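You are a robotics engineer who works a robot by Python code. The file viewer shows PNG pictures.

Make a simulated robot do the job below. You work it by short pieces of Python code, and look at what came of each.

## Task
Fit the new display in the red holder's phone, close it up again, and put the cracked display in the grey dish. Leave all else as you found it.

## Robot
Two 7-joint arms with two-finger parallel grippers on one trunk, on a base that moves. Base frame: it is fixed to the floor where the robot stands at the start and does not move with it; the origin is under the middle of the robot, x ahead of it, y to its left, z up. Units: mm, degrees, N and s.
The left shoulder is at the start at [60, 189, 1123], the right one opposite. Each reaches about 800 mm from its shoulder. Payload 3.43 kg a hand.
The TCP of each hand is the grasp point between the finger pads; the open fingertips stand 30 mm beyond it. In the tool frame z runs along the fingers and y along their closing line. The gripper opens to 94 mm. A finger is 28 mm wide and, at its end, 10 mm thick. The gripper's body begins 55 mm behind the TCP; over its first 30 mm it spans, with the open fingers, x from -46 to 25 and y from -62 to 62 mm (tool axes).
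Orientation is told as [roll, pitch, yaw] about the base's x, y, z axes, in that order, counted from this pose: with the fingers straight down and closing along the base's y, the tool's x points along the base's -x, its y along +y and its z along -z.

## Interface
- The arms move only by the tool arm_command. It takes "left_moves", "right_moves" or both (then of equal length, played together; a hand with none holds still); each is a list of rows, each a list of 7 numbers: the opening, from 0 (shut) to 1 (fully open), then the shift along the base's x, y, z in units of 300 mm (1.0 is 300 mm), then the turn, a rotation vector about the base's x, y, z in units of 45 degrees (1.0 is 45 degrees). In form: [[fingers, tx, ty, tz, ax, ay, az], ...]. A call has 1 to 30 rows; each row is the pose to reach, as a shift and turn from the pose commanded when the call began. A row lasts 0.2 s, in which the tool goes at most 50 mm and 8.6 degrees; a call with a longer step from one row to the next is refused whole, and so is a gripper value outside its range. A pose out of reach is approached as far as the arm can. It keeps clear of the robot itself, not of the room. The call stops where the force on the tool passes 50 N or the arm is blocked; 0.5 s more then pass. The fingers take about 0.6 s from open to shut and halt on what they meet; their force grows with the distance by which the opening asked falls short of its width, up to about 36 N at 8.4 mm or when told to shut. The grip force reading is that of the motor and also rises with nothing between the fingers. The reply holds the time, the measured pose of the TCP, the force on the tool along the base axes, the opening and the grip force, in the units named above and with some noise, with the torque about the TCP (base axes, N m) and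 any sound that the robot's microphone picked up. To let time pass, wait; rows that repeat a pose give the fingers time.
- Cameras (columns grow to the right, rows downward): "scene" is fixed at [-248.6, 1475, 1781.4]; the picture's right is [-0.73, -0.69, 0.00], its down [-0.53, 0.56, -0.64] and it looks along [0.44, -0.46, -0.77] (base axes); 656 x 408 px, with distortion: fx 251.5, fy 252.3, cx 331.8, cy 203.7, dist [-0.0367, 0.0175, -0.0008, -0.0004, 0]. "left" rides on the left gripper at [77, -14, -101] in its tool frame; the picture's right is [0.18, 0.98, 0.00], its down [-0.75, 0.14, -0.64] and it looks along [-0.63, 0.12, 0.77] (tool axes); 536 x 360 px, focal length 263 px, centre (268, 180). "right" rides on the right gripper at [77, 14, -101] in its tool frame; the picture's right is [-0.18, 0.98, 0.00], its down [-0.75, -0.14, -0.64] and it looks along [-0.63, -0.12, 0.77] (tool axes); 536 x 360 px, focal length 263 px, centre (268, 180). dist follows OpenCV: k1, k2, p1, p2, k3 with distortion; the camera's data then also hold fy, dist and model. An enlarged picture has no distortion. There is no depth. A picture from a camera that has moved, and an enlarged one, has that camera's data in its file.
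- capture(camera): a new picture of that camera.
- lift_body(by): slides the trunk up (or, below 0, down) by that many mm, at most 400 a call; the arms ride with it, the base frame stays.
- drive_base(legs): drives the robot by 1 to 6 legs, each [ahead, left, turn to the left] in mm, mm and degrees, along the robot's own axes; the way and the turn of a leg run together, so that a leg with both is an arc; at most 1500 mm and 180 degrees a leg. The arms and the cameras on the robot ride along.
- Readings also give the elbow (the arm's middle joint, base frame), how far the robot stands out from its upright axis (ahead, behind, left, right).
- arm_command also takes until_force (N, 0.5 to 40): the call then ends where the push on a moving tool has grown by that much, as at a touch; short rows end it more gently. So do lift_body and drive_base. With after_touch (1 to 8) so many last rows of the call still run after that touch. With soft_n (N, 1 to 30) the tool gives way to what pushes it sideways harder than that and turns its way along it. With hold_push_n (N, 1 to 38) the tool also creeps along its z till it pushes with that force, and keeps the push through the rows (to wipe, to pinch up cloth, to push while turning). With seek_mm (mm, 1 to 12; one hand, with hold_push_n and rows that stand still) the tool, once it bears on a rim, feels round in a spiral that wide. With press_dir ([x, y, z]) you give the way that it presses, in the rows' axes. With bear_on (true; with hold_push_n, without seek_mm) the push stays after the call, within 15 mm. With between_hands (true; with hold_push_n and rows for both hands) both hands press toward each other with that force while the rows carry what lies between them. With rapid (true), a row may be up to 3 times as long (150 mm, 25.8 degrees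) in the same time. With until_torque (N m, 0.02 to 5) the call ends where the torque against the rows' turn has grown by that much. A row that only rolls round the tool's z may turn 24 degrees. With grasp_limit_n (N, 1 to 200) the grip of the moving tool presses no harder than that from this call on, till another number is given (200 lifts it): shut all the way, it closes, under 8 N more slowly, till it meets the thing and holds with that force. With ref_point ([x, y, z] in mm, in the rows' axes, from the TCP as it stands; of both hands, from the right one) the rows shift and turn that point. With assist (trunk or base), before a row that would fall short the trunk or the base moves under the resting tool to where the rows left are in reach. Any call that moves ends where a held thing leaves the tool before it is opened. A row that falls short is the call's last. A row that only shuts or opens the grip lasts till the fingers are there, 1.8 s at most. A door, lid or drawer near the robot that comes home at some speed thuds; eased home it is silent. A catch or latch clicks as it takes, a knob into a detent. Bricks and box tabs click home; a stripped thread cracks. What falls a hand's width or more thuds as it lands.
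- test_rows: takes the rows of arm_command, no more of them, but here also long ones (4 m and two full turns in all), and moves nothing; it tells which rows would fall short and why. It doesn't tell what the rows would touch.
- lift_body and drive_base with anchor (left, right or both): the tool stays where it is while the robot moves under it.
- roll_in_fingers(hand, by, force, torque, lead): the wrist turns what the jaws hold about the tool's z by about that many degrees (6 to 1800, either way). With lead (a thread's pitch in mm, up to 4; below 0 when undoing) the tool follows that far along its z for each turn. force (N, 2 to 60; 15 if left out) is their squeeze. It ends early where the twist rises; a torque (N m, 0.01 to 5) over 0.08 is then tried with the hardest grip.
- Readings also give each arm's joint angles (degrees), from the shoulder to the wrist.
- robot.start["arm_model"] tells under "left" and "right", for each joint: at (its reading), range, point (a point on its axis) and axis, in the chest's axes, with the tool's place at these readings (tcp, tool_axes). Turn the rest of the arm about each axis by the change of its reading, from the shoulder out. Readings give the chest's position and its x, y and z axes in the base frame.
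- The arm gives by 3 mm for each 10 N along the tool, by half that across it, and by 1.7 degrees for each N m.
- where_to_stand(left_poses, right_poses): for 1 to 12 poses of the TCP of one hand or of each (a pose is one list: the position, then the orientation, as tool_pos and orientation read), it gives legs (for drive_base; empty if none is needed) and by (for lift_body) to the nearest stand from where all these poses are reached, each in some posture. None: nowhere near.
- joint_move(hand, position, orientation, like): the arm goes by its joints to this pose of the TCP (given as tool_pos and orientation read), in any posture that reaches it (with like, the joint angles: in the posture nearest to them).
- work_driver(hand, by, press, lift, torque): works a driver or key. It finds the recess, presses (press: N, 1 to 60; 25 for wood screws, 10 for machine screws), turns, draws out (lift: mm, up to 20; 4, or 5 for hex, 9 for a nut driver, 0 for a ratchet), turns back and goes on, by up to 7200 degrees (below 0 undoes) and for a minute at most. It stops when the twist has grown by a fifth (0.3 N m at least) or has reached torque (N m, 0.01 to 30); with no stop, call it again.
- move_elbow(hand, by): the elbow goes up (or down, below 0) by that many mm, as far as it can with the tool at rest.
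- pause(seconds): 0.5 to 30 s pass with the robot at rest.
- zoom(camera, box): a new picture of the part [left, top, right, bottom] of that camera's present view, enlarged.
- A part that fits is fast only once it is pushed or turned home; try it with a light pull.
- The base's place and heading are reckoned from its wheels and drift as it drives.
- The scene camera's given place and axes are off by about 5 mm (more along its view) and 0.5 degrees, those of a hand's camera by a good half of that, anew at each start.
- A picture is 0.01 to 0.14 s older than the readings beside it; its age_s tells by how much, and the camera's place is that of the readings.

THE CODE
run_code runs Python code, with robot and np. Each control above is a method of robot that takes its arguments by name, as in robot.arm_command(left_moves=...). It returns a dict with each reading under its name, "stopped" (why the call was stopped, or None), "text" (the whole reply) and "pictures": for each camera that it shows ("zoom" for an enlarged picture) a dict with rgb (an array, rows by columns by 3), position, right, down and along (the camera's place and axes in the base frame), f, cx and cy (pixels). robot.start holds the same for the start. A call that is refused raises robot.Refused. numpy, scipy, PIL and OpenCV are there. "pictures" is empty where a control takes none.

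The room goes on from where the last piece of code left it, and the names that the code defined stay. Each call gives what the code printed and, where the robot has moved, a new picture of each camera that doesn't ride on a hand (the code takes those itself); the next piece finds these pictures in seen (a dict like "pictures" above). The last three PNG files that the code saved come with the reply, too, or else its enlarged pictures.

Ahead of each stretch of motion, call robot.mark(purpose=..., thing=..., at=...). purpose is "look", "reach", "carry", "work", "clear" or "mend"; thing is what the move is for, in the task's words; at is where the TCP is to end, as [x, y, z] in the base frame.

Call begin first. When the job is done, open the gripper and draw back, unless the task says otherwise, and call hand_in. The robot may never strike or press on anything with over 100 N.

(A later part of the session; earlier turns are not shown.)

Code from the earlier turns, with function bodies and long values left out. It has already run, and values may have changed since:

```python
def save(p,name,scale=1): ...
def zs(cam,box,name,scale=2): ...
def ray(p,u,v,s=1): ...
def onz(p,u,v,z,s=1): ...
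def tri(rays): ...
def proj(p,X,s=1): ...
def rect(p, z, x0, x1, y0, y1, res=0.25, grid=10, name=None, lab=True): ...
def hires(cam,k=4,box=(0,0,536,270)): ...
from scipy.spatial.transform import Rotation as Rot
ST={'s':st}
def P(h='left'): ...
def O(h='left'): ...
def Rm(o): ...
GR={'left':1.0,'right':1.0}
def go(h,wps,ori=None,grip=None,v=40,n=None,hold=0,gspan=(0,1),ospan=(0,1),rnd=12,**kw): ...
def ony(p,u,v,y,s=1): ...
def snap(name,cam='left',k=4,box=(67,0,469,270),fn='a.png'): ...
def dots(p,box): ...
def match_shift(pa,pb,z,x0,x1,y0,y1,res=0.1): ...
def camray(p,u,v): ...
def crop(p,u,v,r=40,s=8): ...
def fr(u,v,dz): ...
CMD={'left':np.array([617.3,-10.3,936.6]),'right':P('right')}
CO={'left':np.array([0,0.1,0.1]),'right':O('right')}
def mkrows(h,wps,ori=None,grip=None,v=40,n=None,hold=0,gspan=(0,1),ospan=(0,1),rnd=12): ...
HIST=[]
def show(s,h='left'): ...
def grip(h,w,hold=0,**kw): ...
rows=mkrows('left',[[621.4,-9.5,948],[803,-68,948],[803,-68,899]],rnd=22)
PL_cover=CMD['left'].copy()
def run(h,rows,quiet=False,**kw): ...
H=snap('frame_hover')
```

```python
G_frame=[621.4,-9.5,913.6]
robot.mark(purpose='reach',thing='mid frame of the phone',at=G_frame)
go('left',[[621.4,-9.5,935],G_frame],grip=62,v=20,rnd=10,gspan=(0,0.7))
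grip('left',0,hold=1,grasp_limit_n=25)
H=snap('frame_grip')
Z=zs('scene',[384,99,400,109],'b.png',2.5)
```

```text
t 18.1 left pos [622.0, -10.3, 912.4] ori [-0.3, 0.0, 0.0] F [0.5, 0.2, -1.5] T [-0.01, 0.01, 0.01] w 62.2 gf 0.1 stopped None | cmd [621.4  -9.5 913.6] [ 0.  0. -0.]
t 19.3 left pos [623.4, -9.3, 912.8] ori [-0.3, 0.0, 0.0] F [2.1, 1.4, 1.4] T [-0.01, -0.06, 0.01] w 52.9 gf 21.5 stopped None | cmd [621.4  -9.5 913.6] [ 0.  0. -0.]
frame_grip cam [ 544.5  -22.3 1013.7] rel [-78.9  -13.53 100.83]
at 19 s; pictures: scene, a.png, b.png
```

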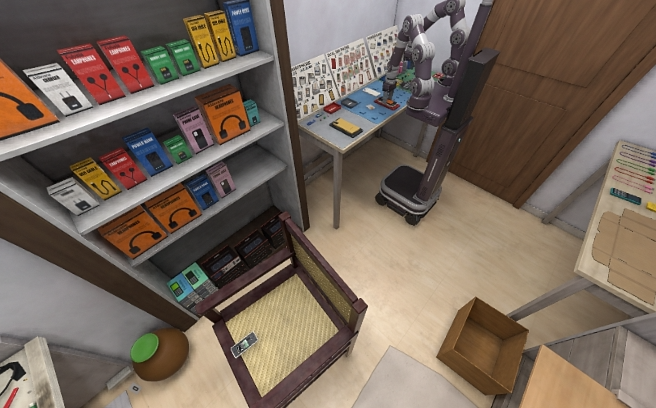

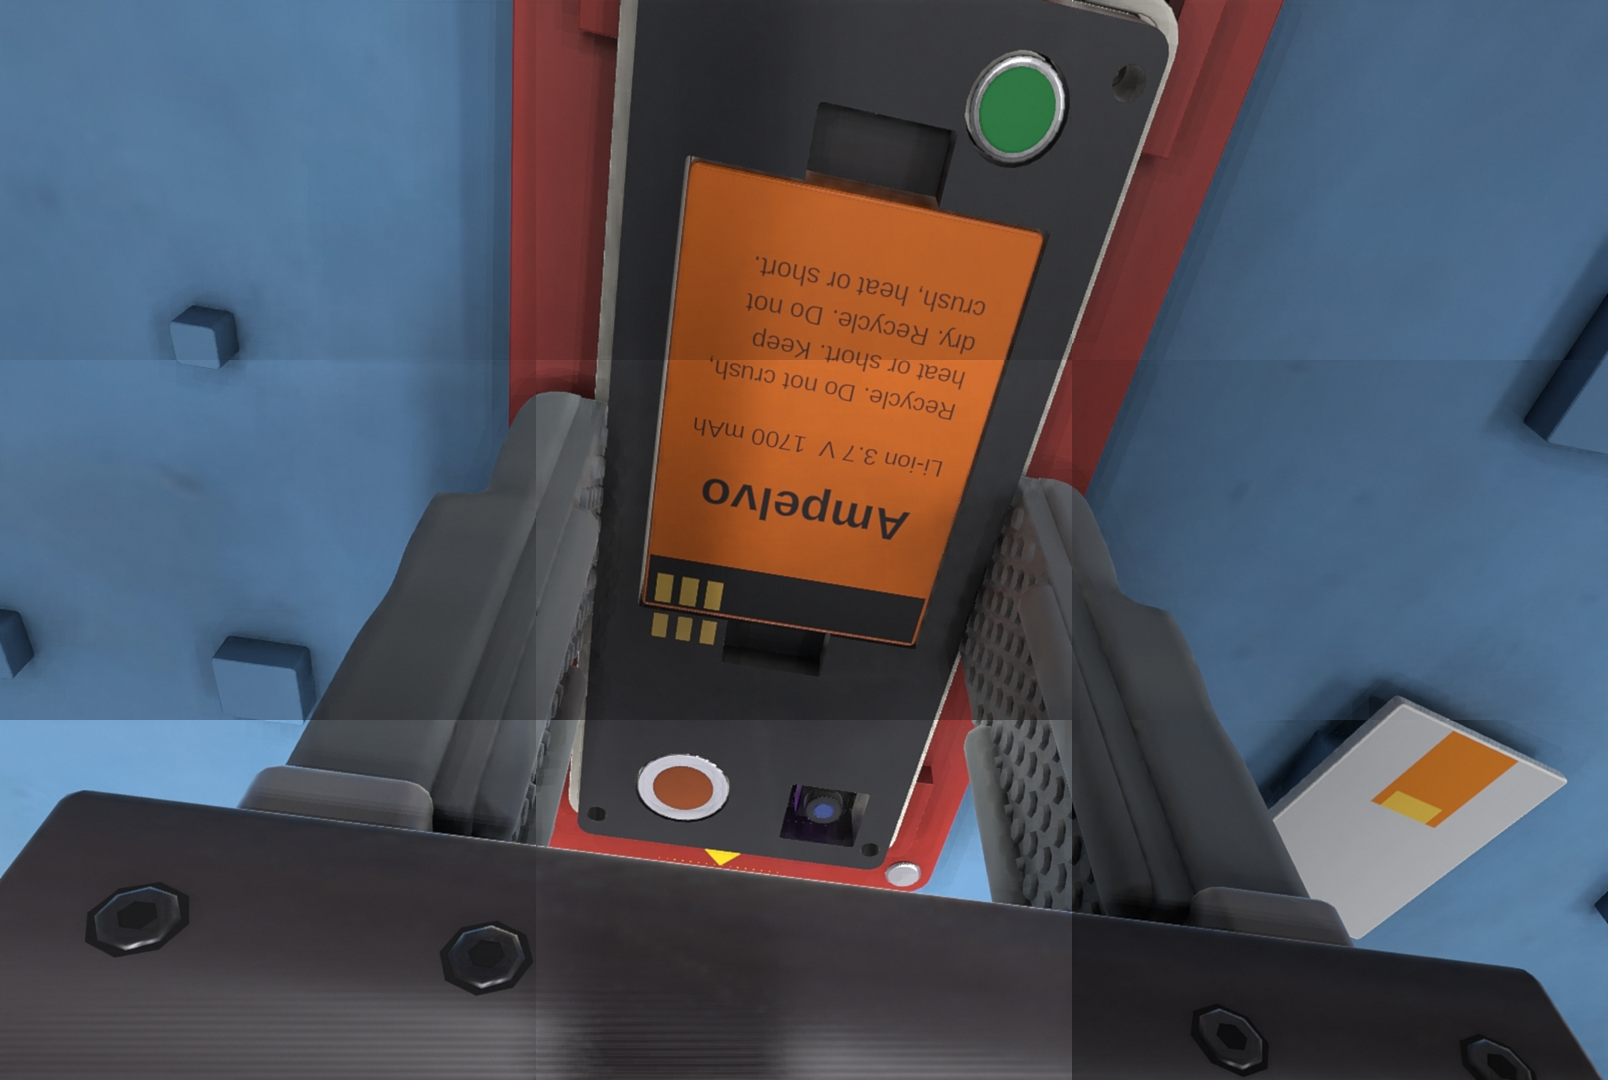

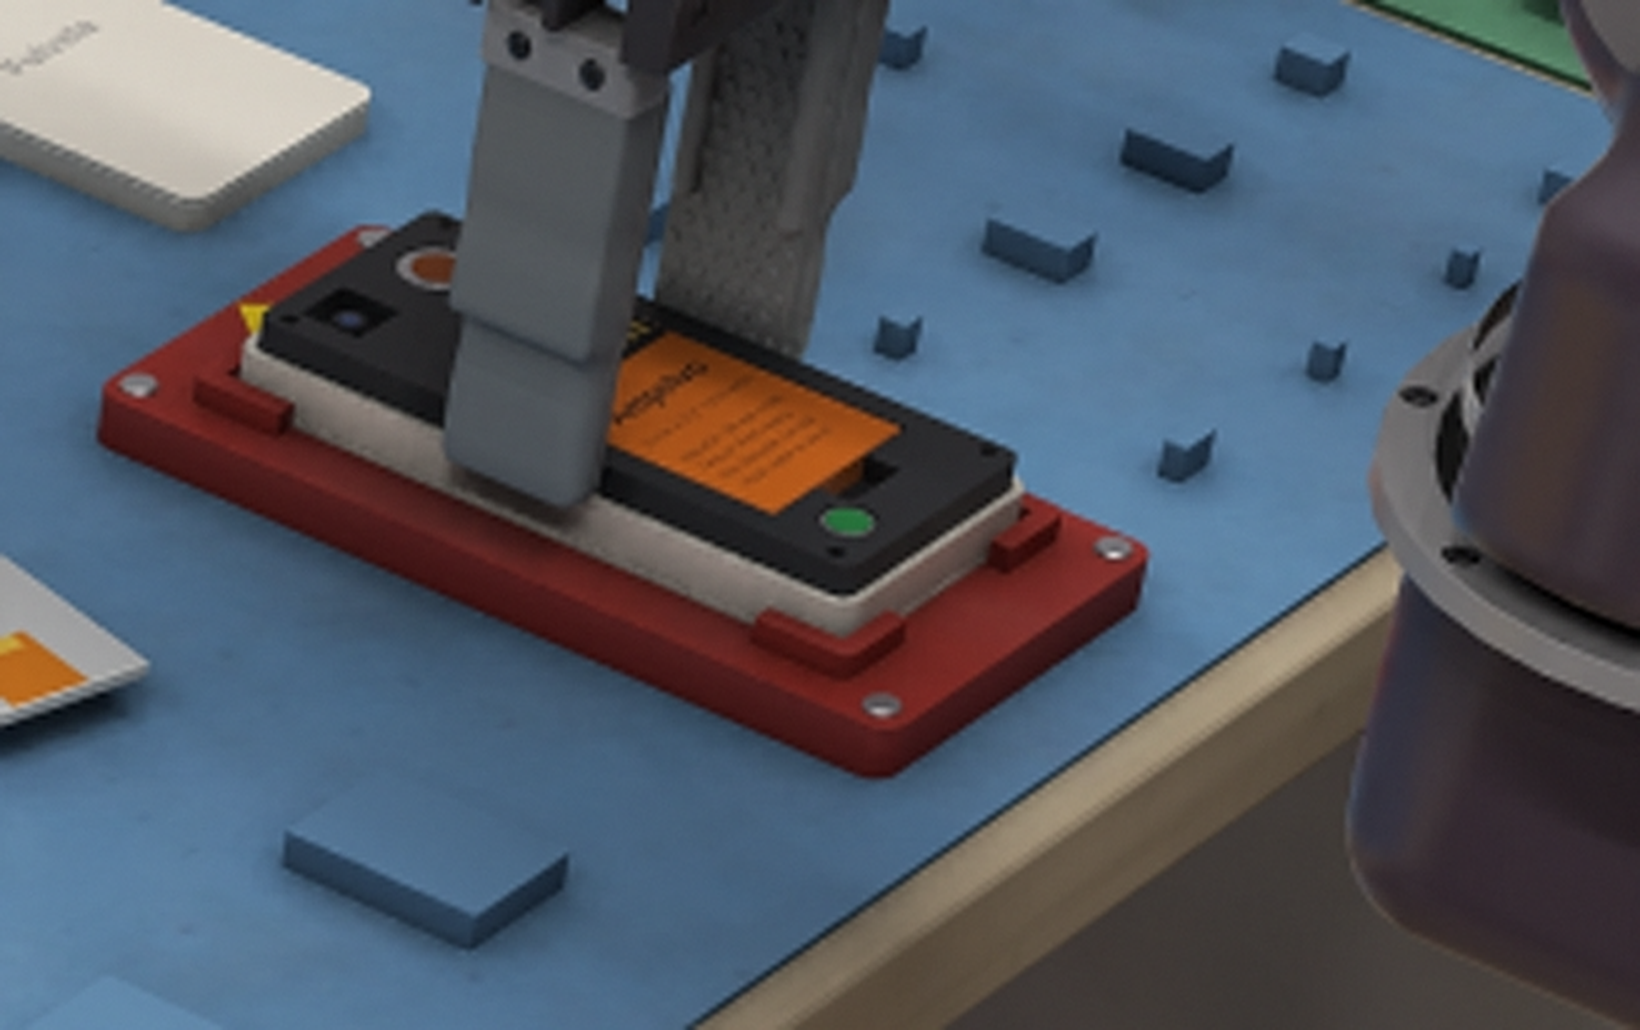

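```python
robot.mark(purpose='work',thing='mid frame of the phone',at=[621.4,-9.4,924])
go('left',[[621.4,-9.4,924]],n=7,hold=1)
Z=zs('scene',[384,99,400,109],'b.png',2.5)
H=snap('frame_held')
```

```text
t 21.0 left pos [622.0, -9.8, 923.2] ori [-0.3, 0.0, 0.0] F [-0.4, 0.7, -0.5] T [0.01, -0.01, 0.02] w 52.9 gf 21.2 stopped None | cmd [621.4  -9.4 924. ] [ 0.  0. -0.]
   >> heard: pop
frame_held cam [ 545.4  -23.7 1026.7] rel [-76.6  -14.44 103.43]
at 21 s; pictures: scene, b.png, a.png
```

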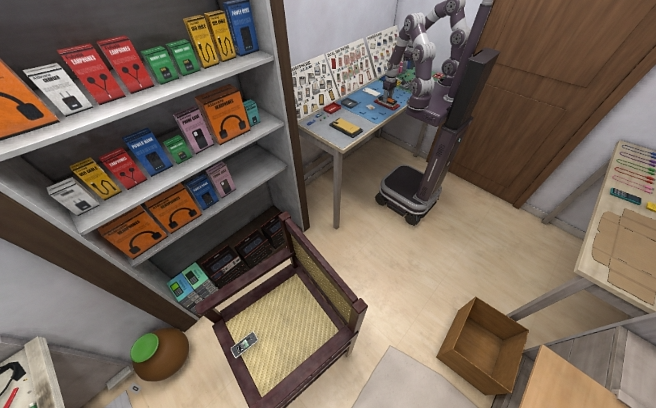

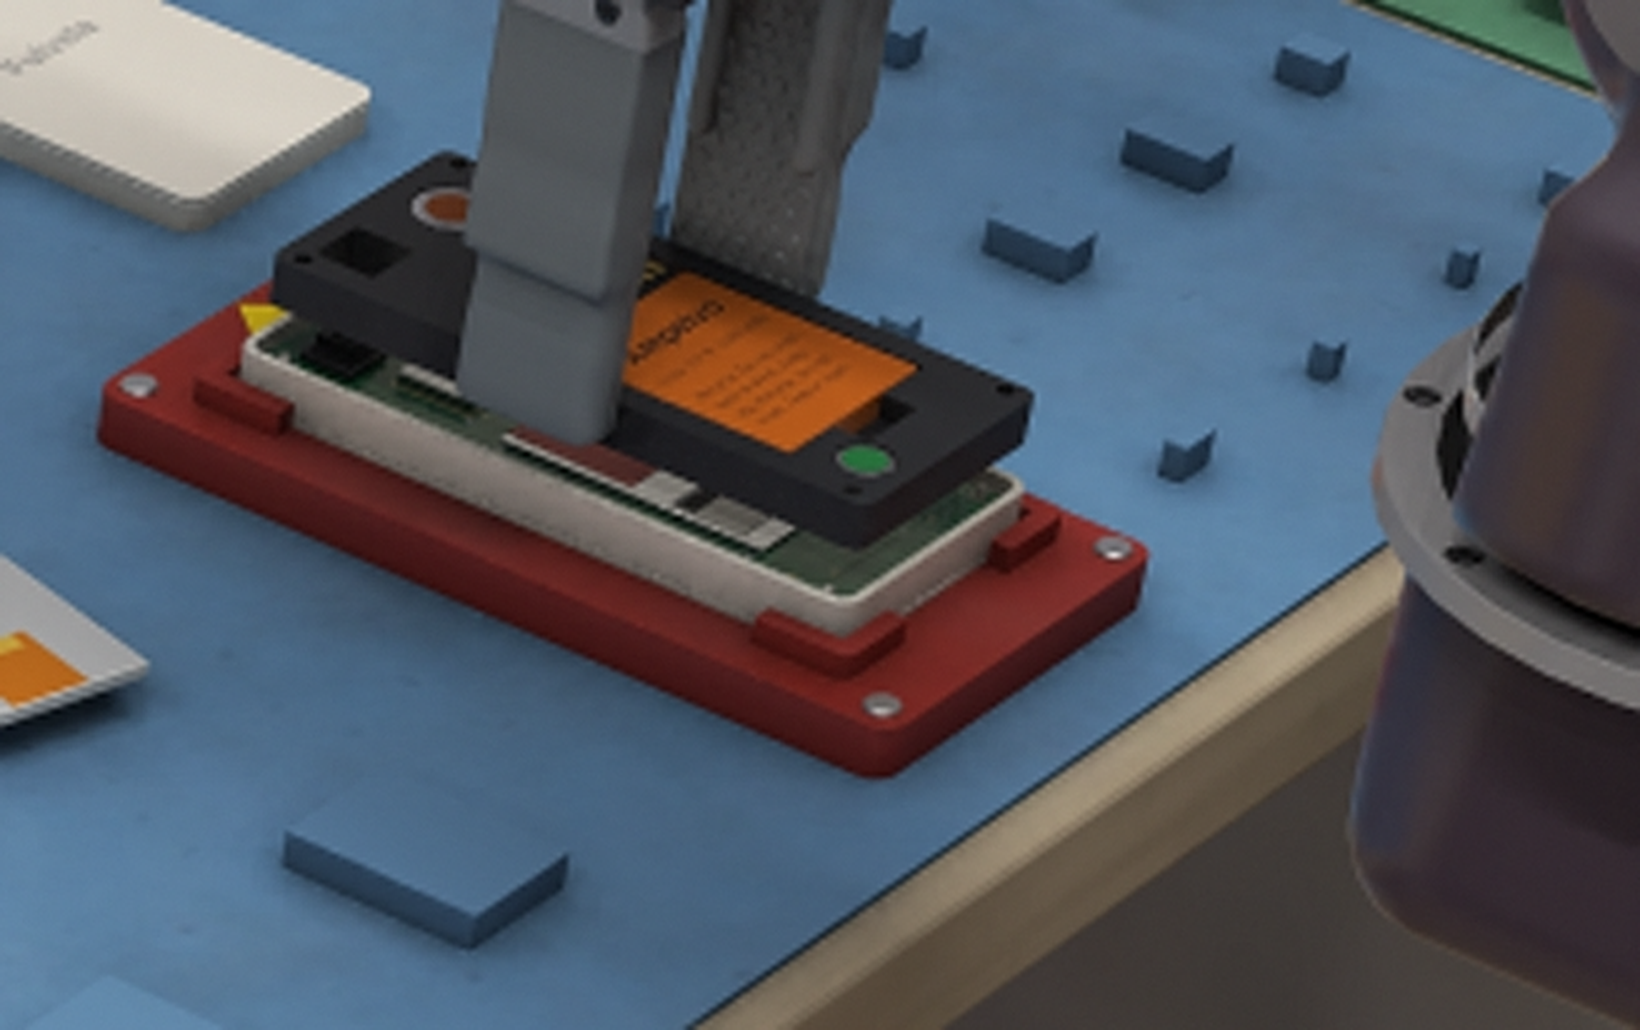

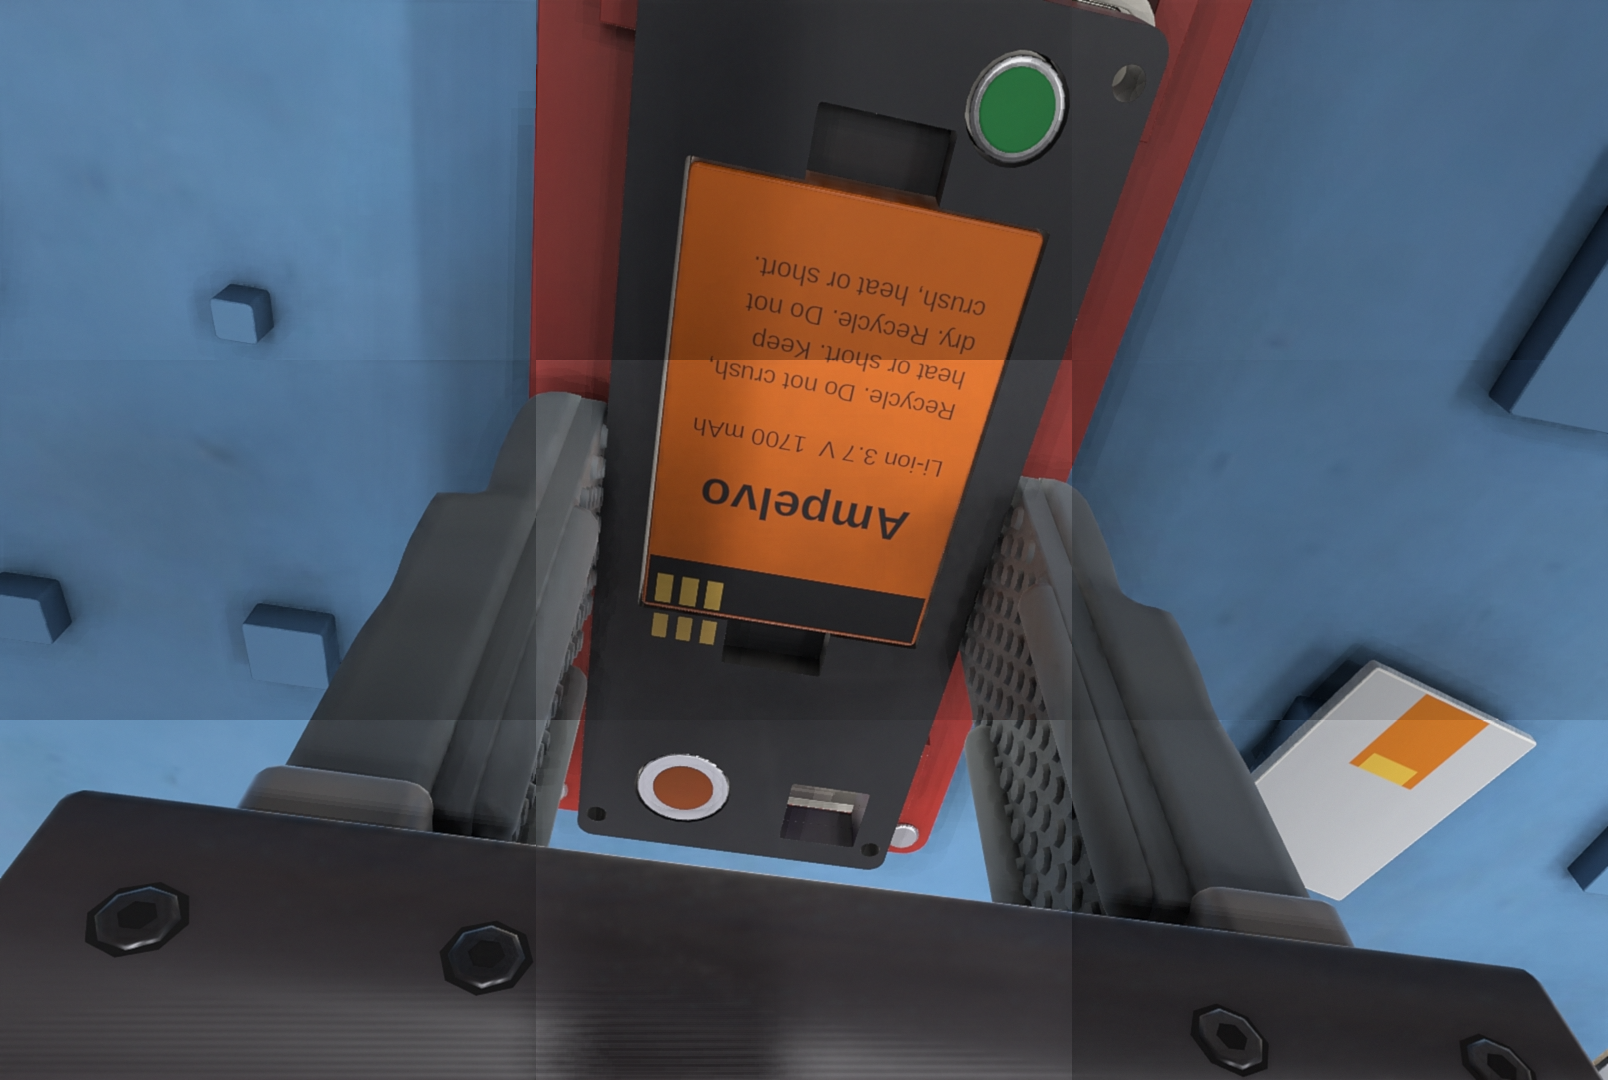

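```python
robot.mark(purpose='carry',thing='mid frame with battery',at=[803,24,895.5])
go('left',[[621.4,-9.4,948],[803,24,948],[803,24,902]],rnd=22,v=36)
go('left',[[803,24,892]],n=5,until_force=2.0)
H=snap('frame_down')
Z=zs('scene',[360,84,400,109],'b.png',2.5)
```

```text
t 23.6 left pos [803.3, 24.3, 902.2] ori [-0.3, 0.0, 0.0] F [0.1, -1.7, -0.2] T [0.01, 0.0, 0.02] w 52.9 gf 21.3 stopped None | cmd [803.  24. 902.] [ 0.  0. -0.]
!! z taken from reading
t 25.1 left pos [802.7, 24.4, 894.8] ori [-0.3, 0.0, 0.0] F [-0.1, 1.3, -0.2] T [0.02, 0.0, 0.0] w 52.9 gf 21.1 stopped stopped in row 5 (left hand): the force on the tool changed by as much as was asked; the commanded pose now lies on the row's line, as far along as the tool got | cmd [803.    24.   895.66] [ 0.  0. -0.]
   >> stopped in row 5 (left hand): the force on the tool changed by as much as was asked; the commanded pose now lies on the row's line, as far along as the tool got
frame_down cam [724.9  10.7 997.4] rel [-77.8  -14.24 102.53]
at 25 s; pictures: scene, a.png, b.png
```

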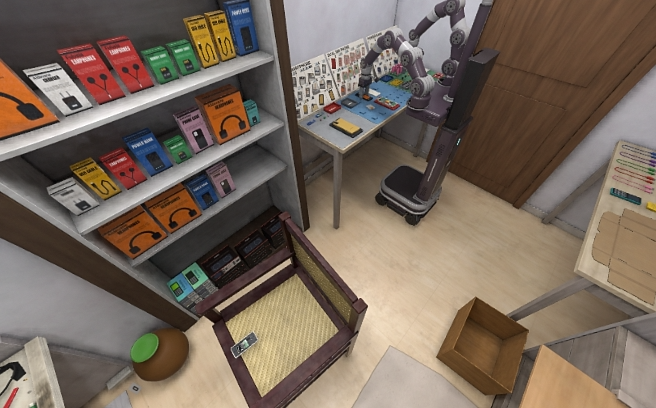

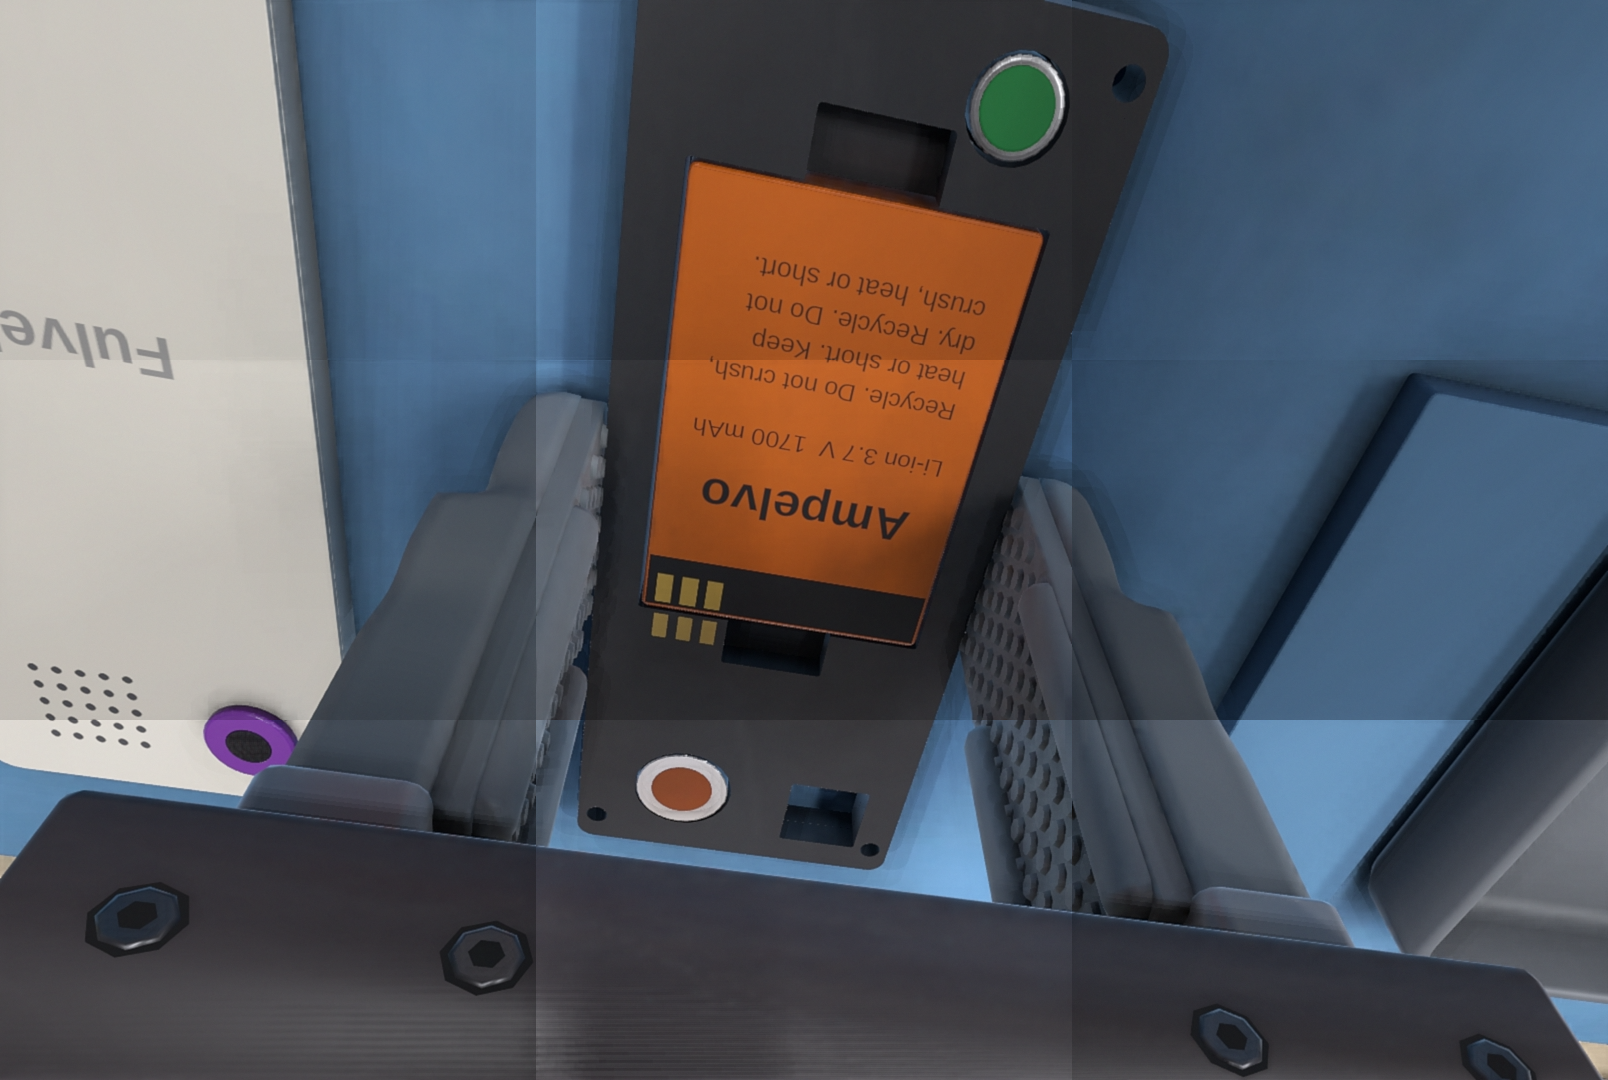

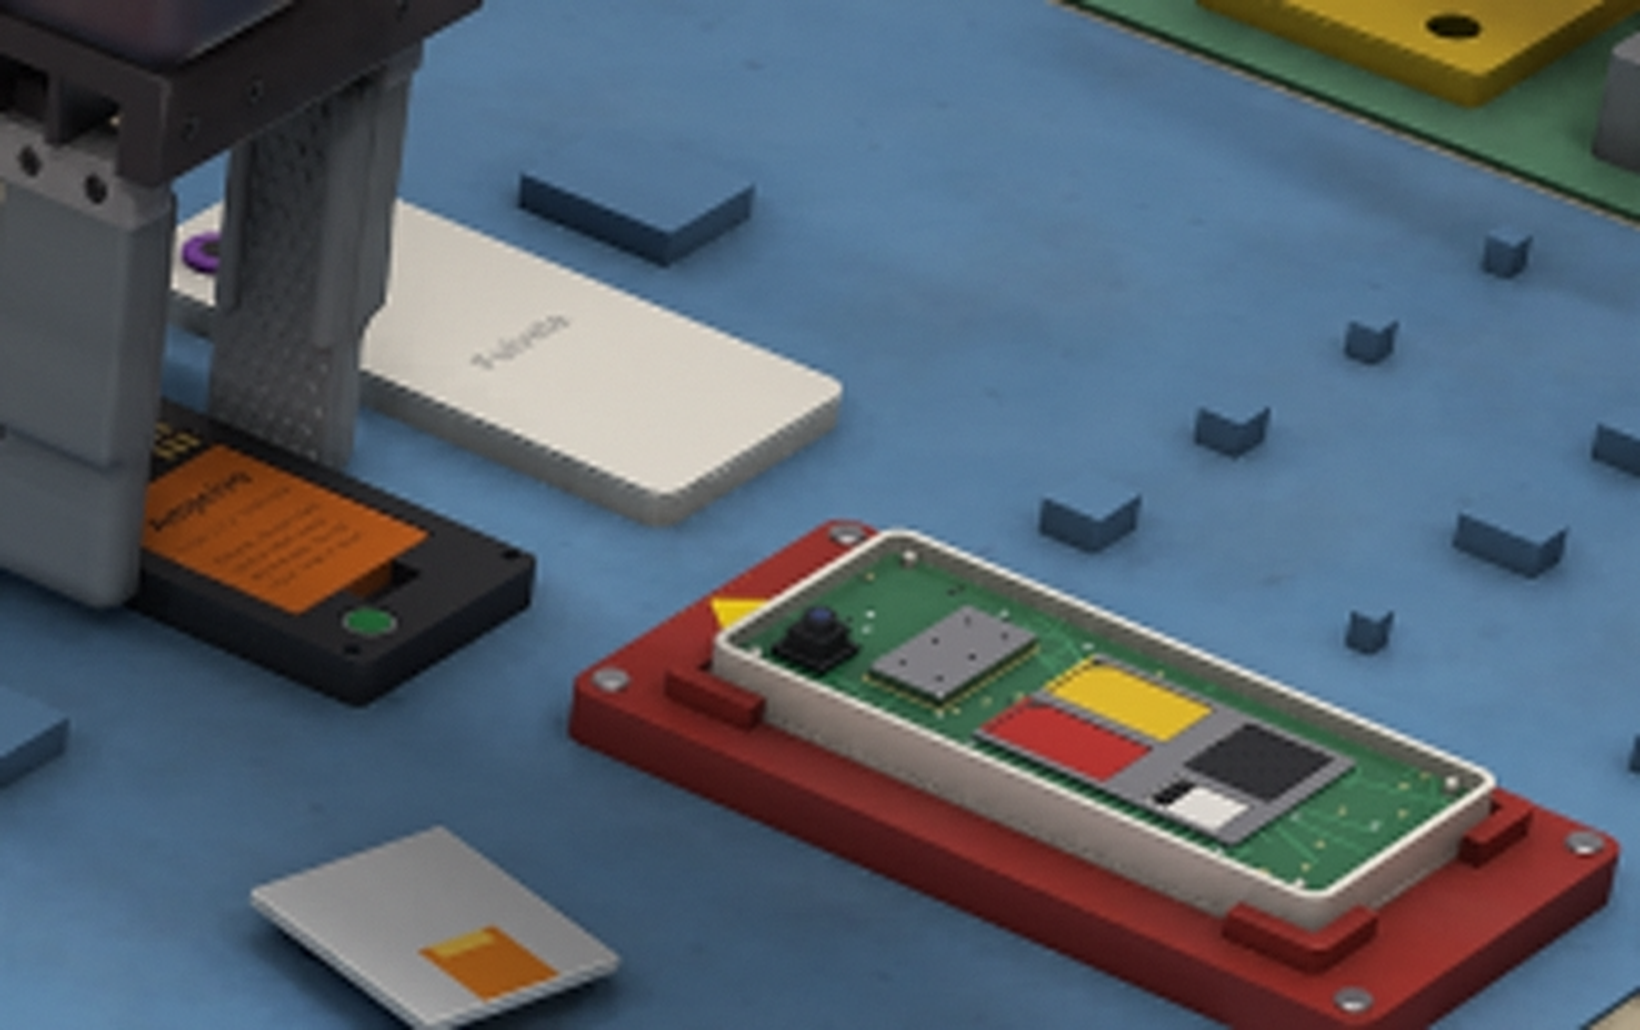

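```python
PL_frame=CMD['left'].copy()
Zb=zs('scene',[378,95,400,109],'a.png',3)
print(Zb['f'])
rect(Zb,883,535,700,-55,35,0.125,10,'b.png');
```

```text
3938.4
at 25 s; pictures: a.png, b.png
```

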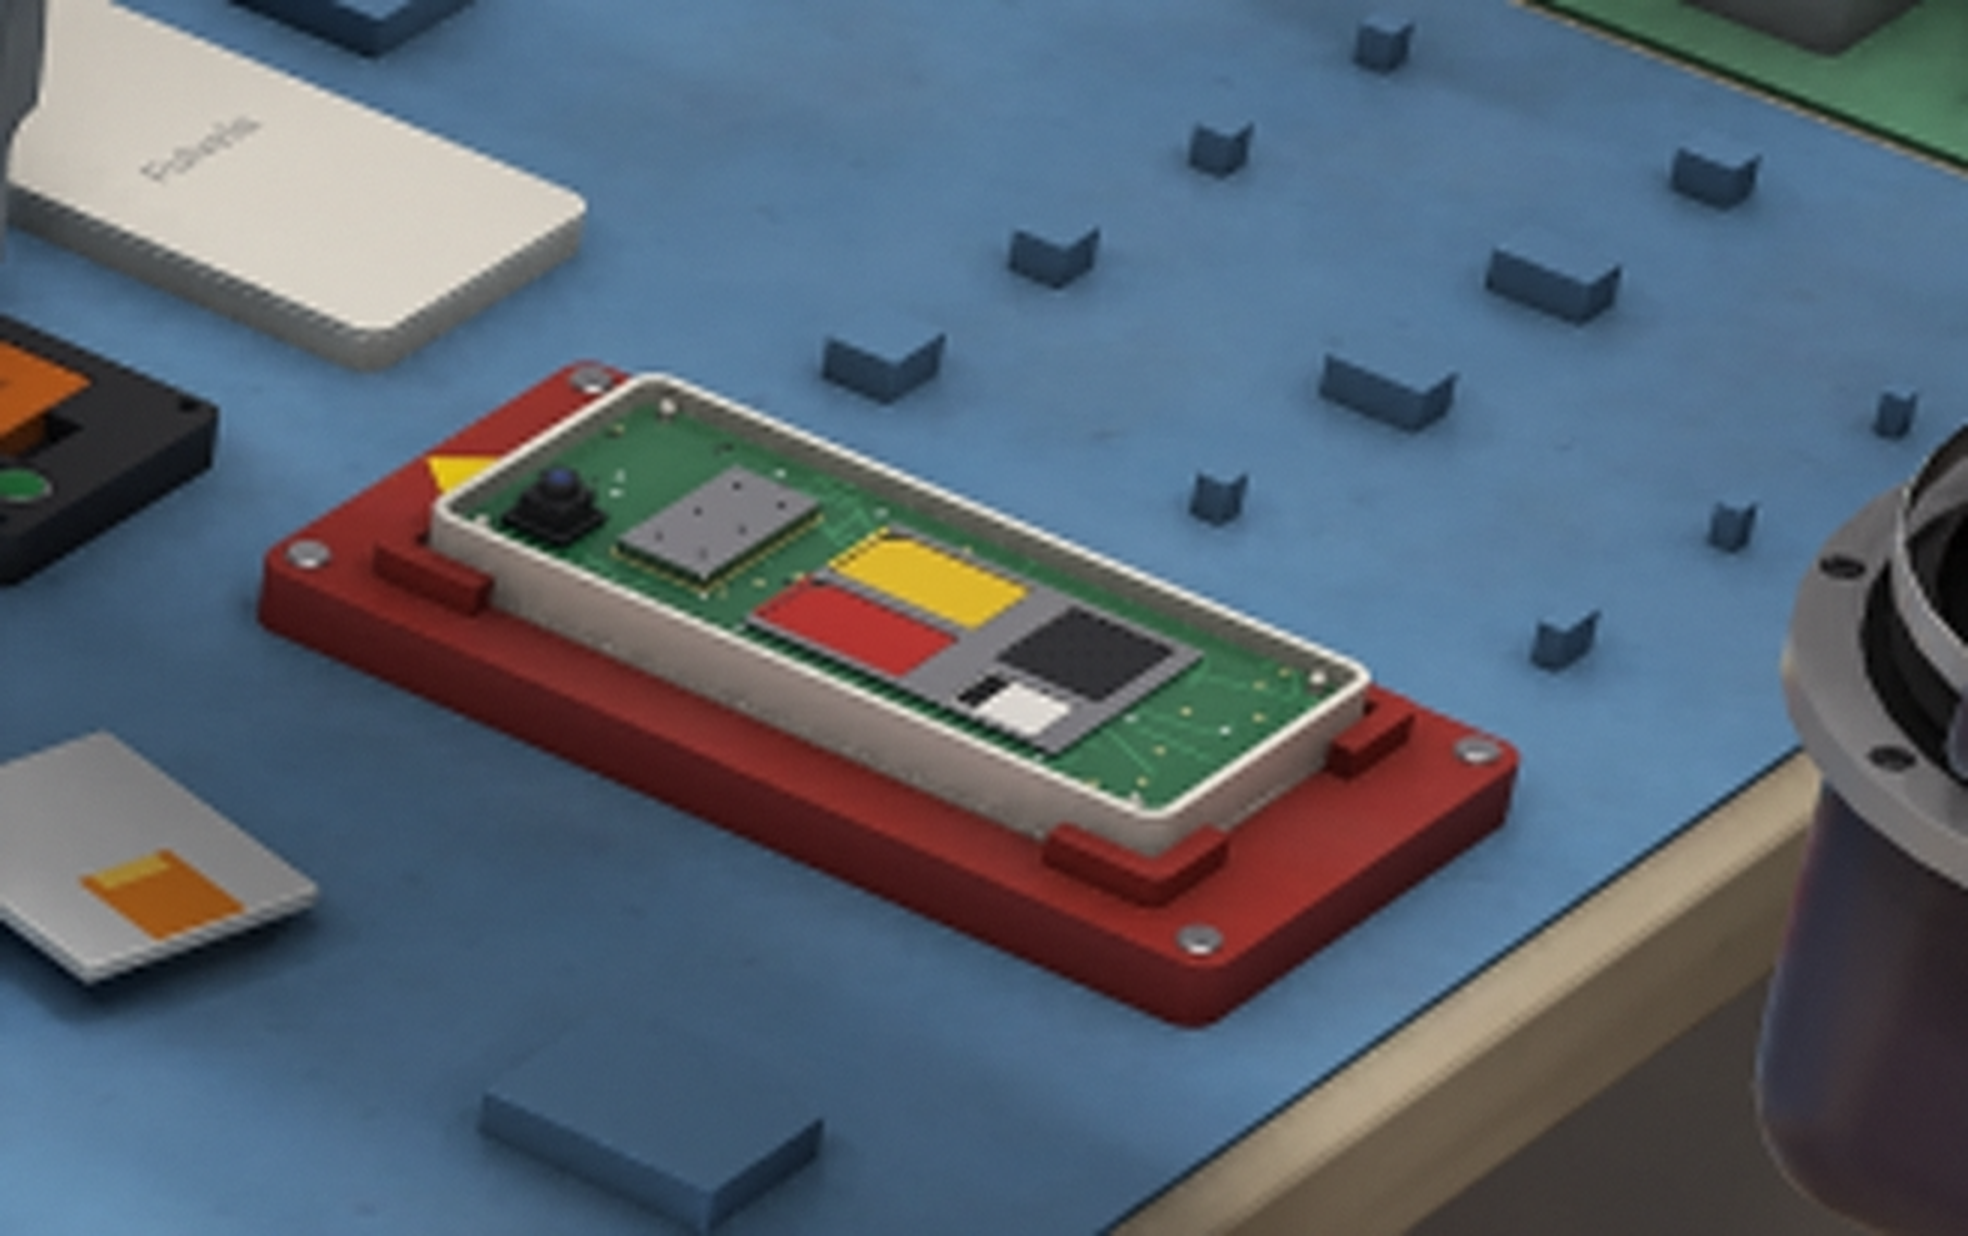

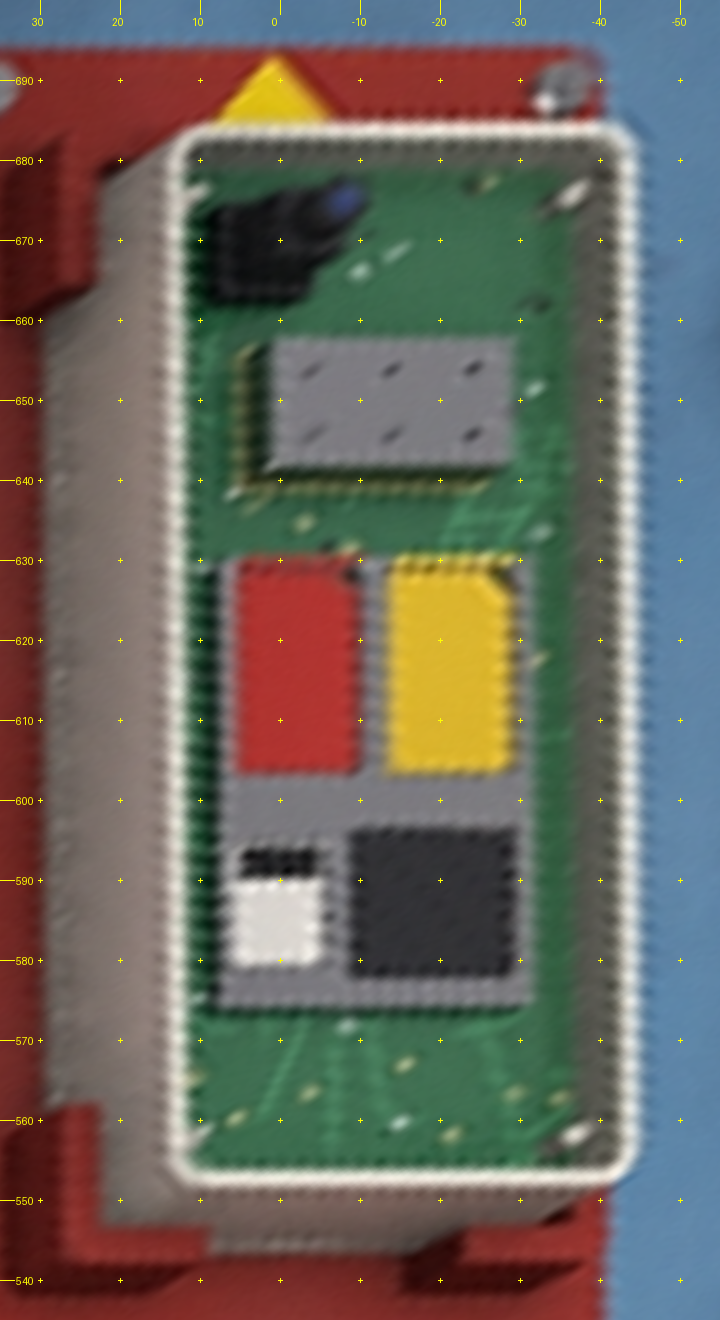

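```python
robot.mark(purpose='clear',thing='mid frame',at=[803,24,925])
grip('left',62)
robot.mark(purpose='reach',thing='main board of the phone',at=[640,-9.5,911])
go('left',[[803,24,945],[612,-9.5,955]],grip=70,rnd=30,gspan=(0.3,0.9),hold=1)
H=snap('board_hover')
Hb=snap('board_hover6',k=6,box=(134,0,313,240),fn='c.png')
rect(Hb,882,545,690,-45,25,0.1,10,'b.png');
```

```text
t 25.6 left pos [803.8, 23.1, 895.5] ori [-0.3, 0.1, 0.0] F [-0.5, 0.2, 0.7] T [0.0, 0.0, 0.0] w 61.8 gf 0.1 stopped None | cmd [803.    24.   895.66] [ 0.  0. -0.]
t 28.3 left pos [612.1, -8.3, 956.3] ori [-0.1, 0.0, -0.3] F [-0.2, -0.6, 0.2] T [-0.01, -0.02, 0.03] w 70.0 gf 0.1 stopped None | cmd [612.   -9.5 955. ] [ 0.  0. -0.]
board_hover cam [ 535.   -23.  1058.1] rel [-77.02 -15.28 101.77]
board_hover6 cam [ 535.   -23.  1058.1] rel [-77.02 -15.28 101.77]
at 28 s; pictures: scene, a.png, c.png, b.png
```

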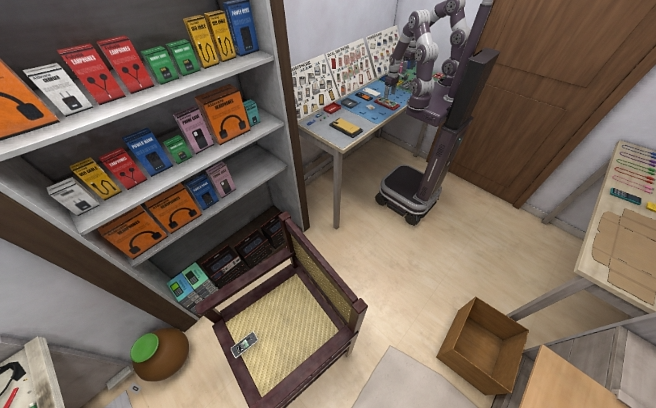

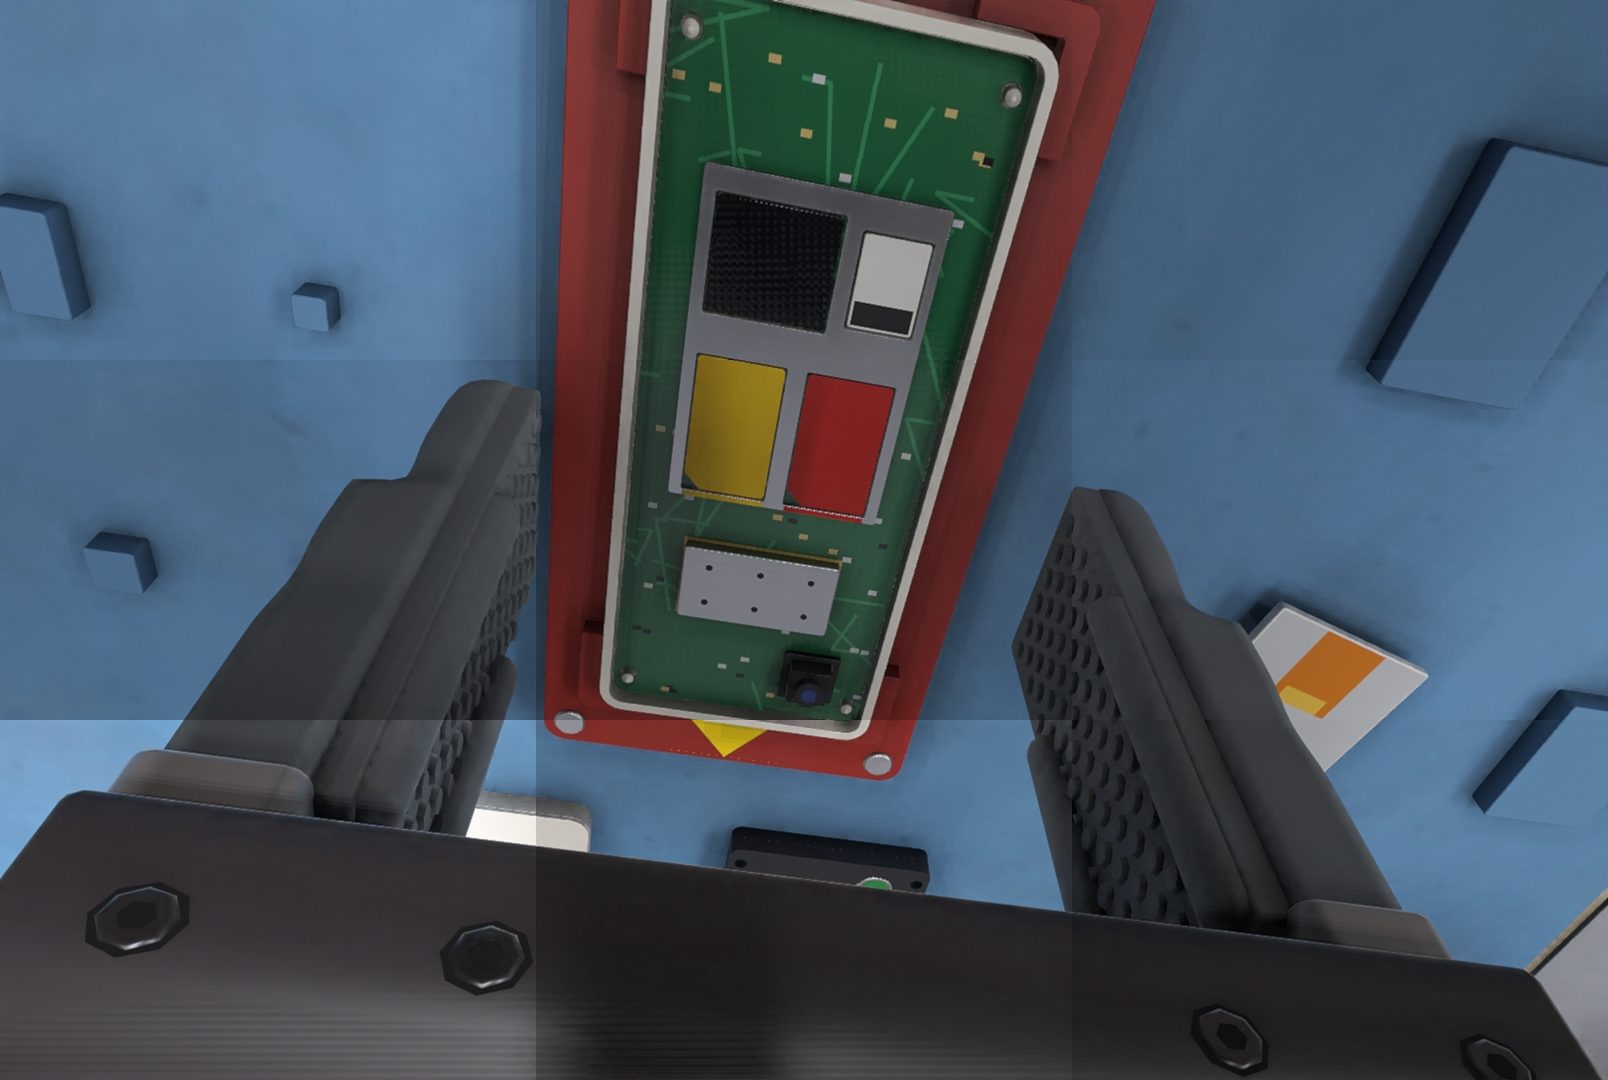

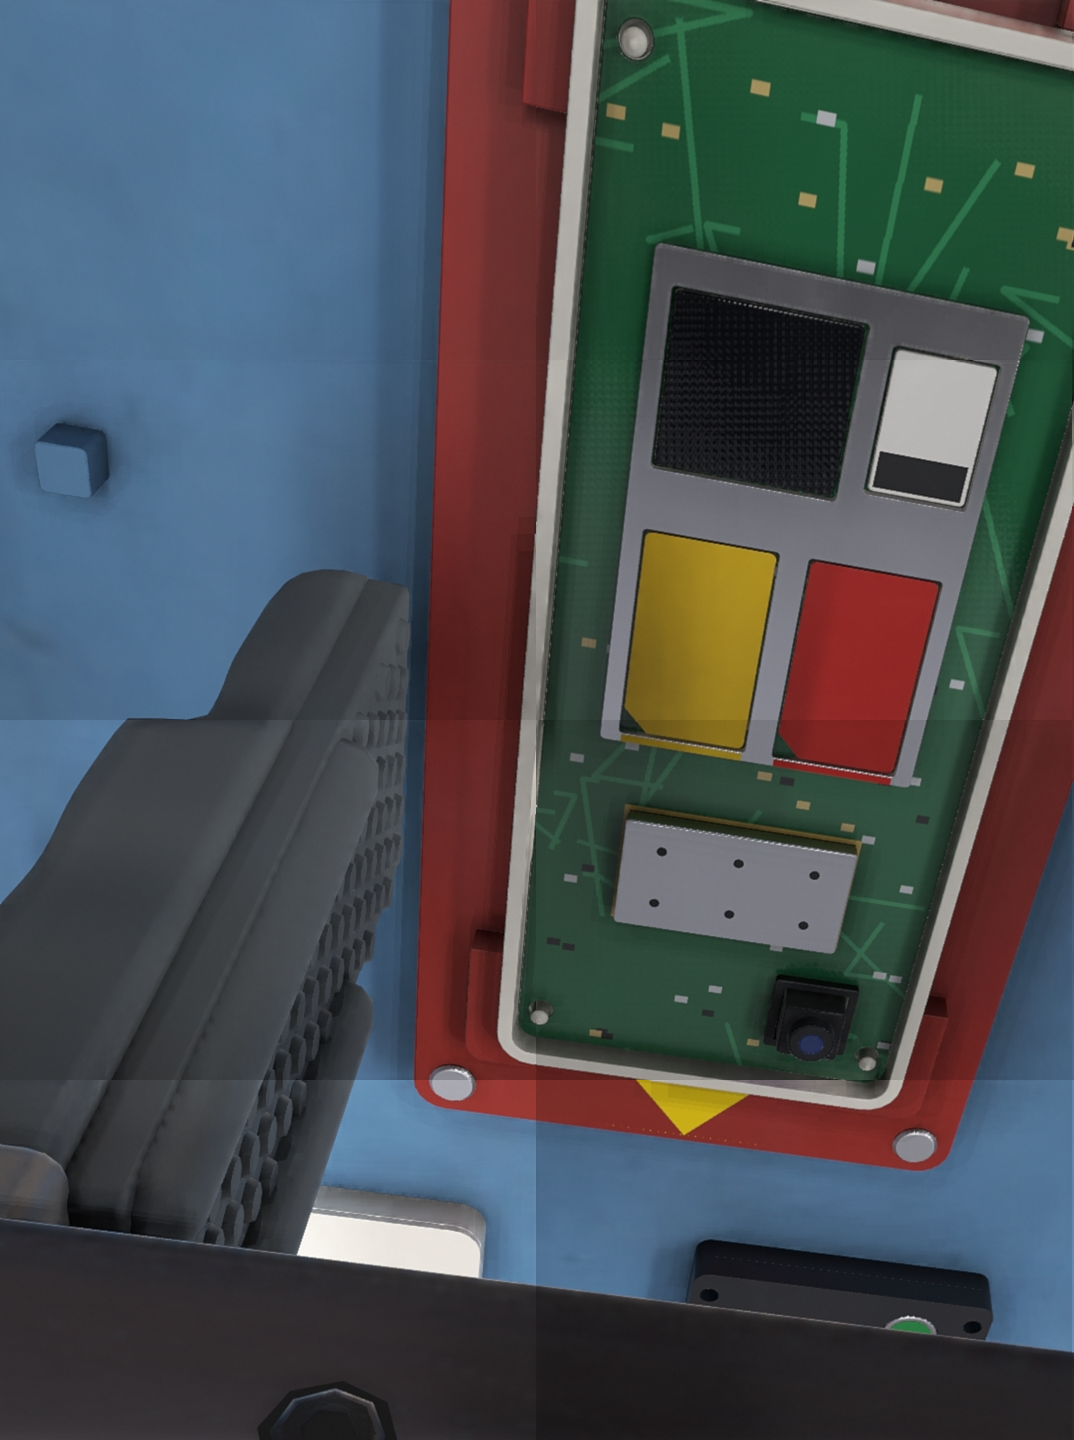

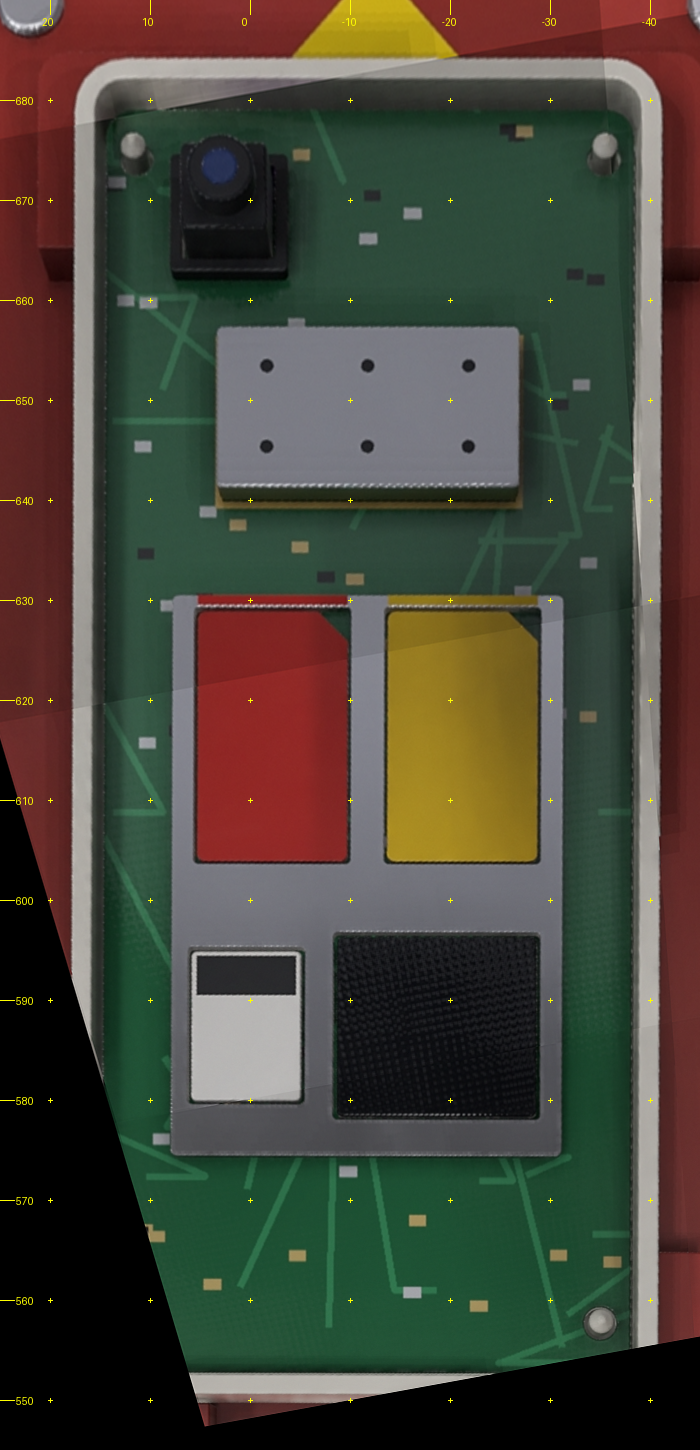

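```python
robot.mark(purpose='reach',thing='main board, by its shield can',at=[652,-9.5,909.4])
go('left',[[652,-9.5,930],[652,-9.5,916]],grip=32,v=25,rnd=12,gspan=(0,0.75),hold=1)
H=snap('board_pre',k=6,box=(179,0,358,240),fn='a.png')
Z=zs('scene',[378,95,400,109],'b.png',2.5)
```

```text
t 30.0 left pos [652.2, -8.1, 916.7] ori [-0.3, -0.3, -0.4] F [0.4, 0.5, 0.4] T [-0.03, 0.0, 0.03] w 31.5 gf 0.1 stopped None | cmd [652.   -9.5 916. ] [ 0.  0. -0.]
board_pre cam [ 574.5  -21.2 1017.6] rel [-77.08 -14.17 101.23]
at 30 s; pictures: scene, a.png, b.png
```

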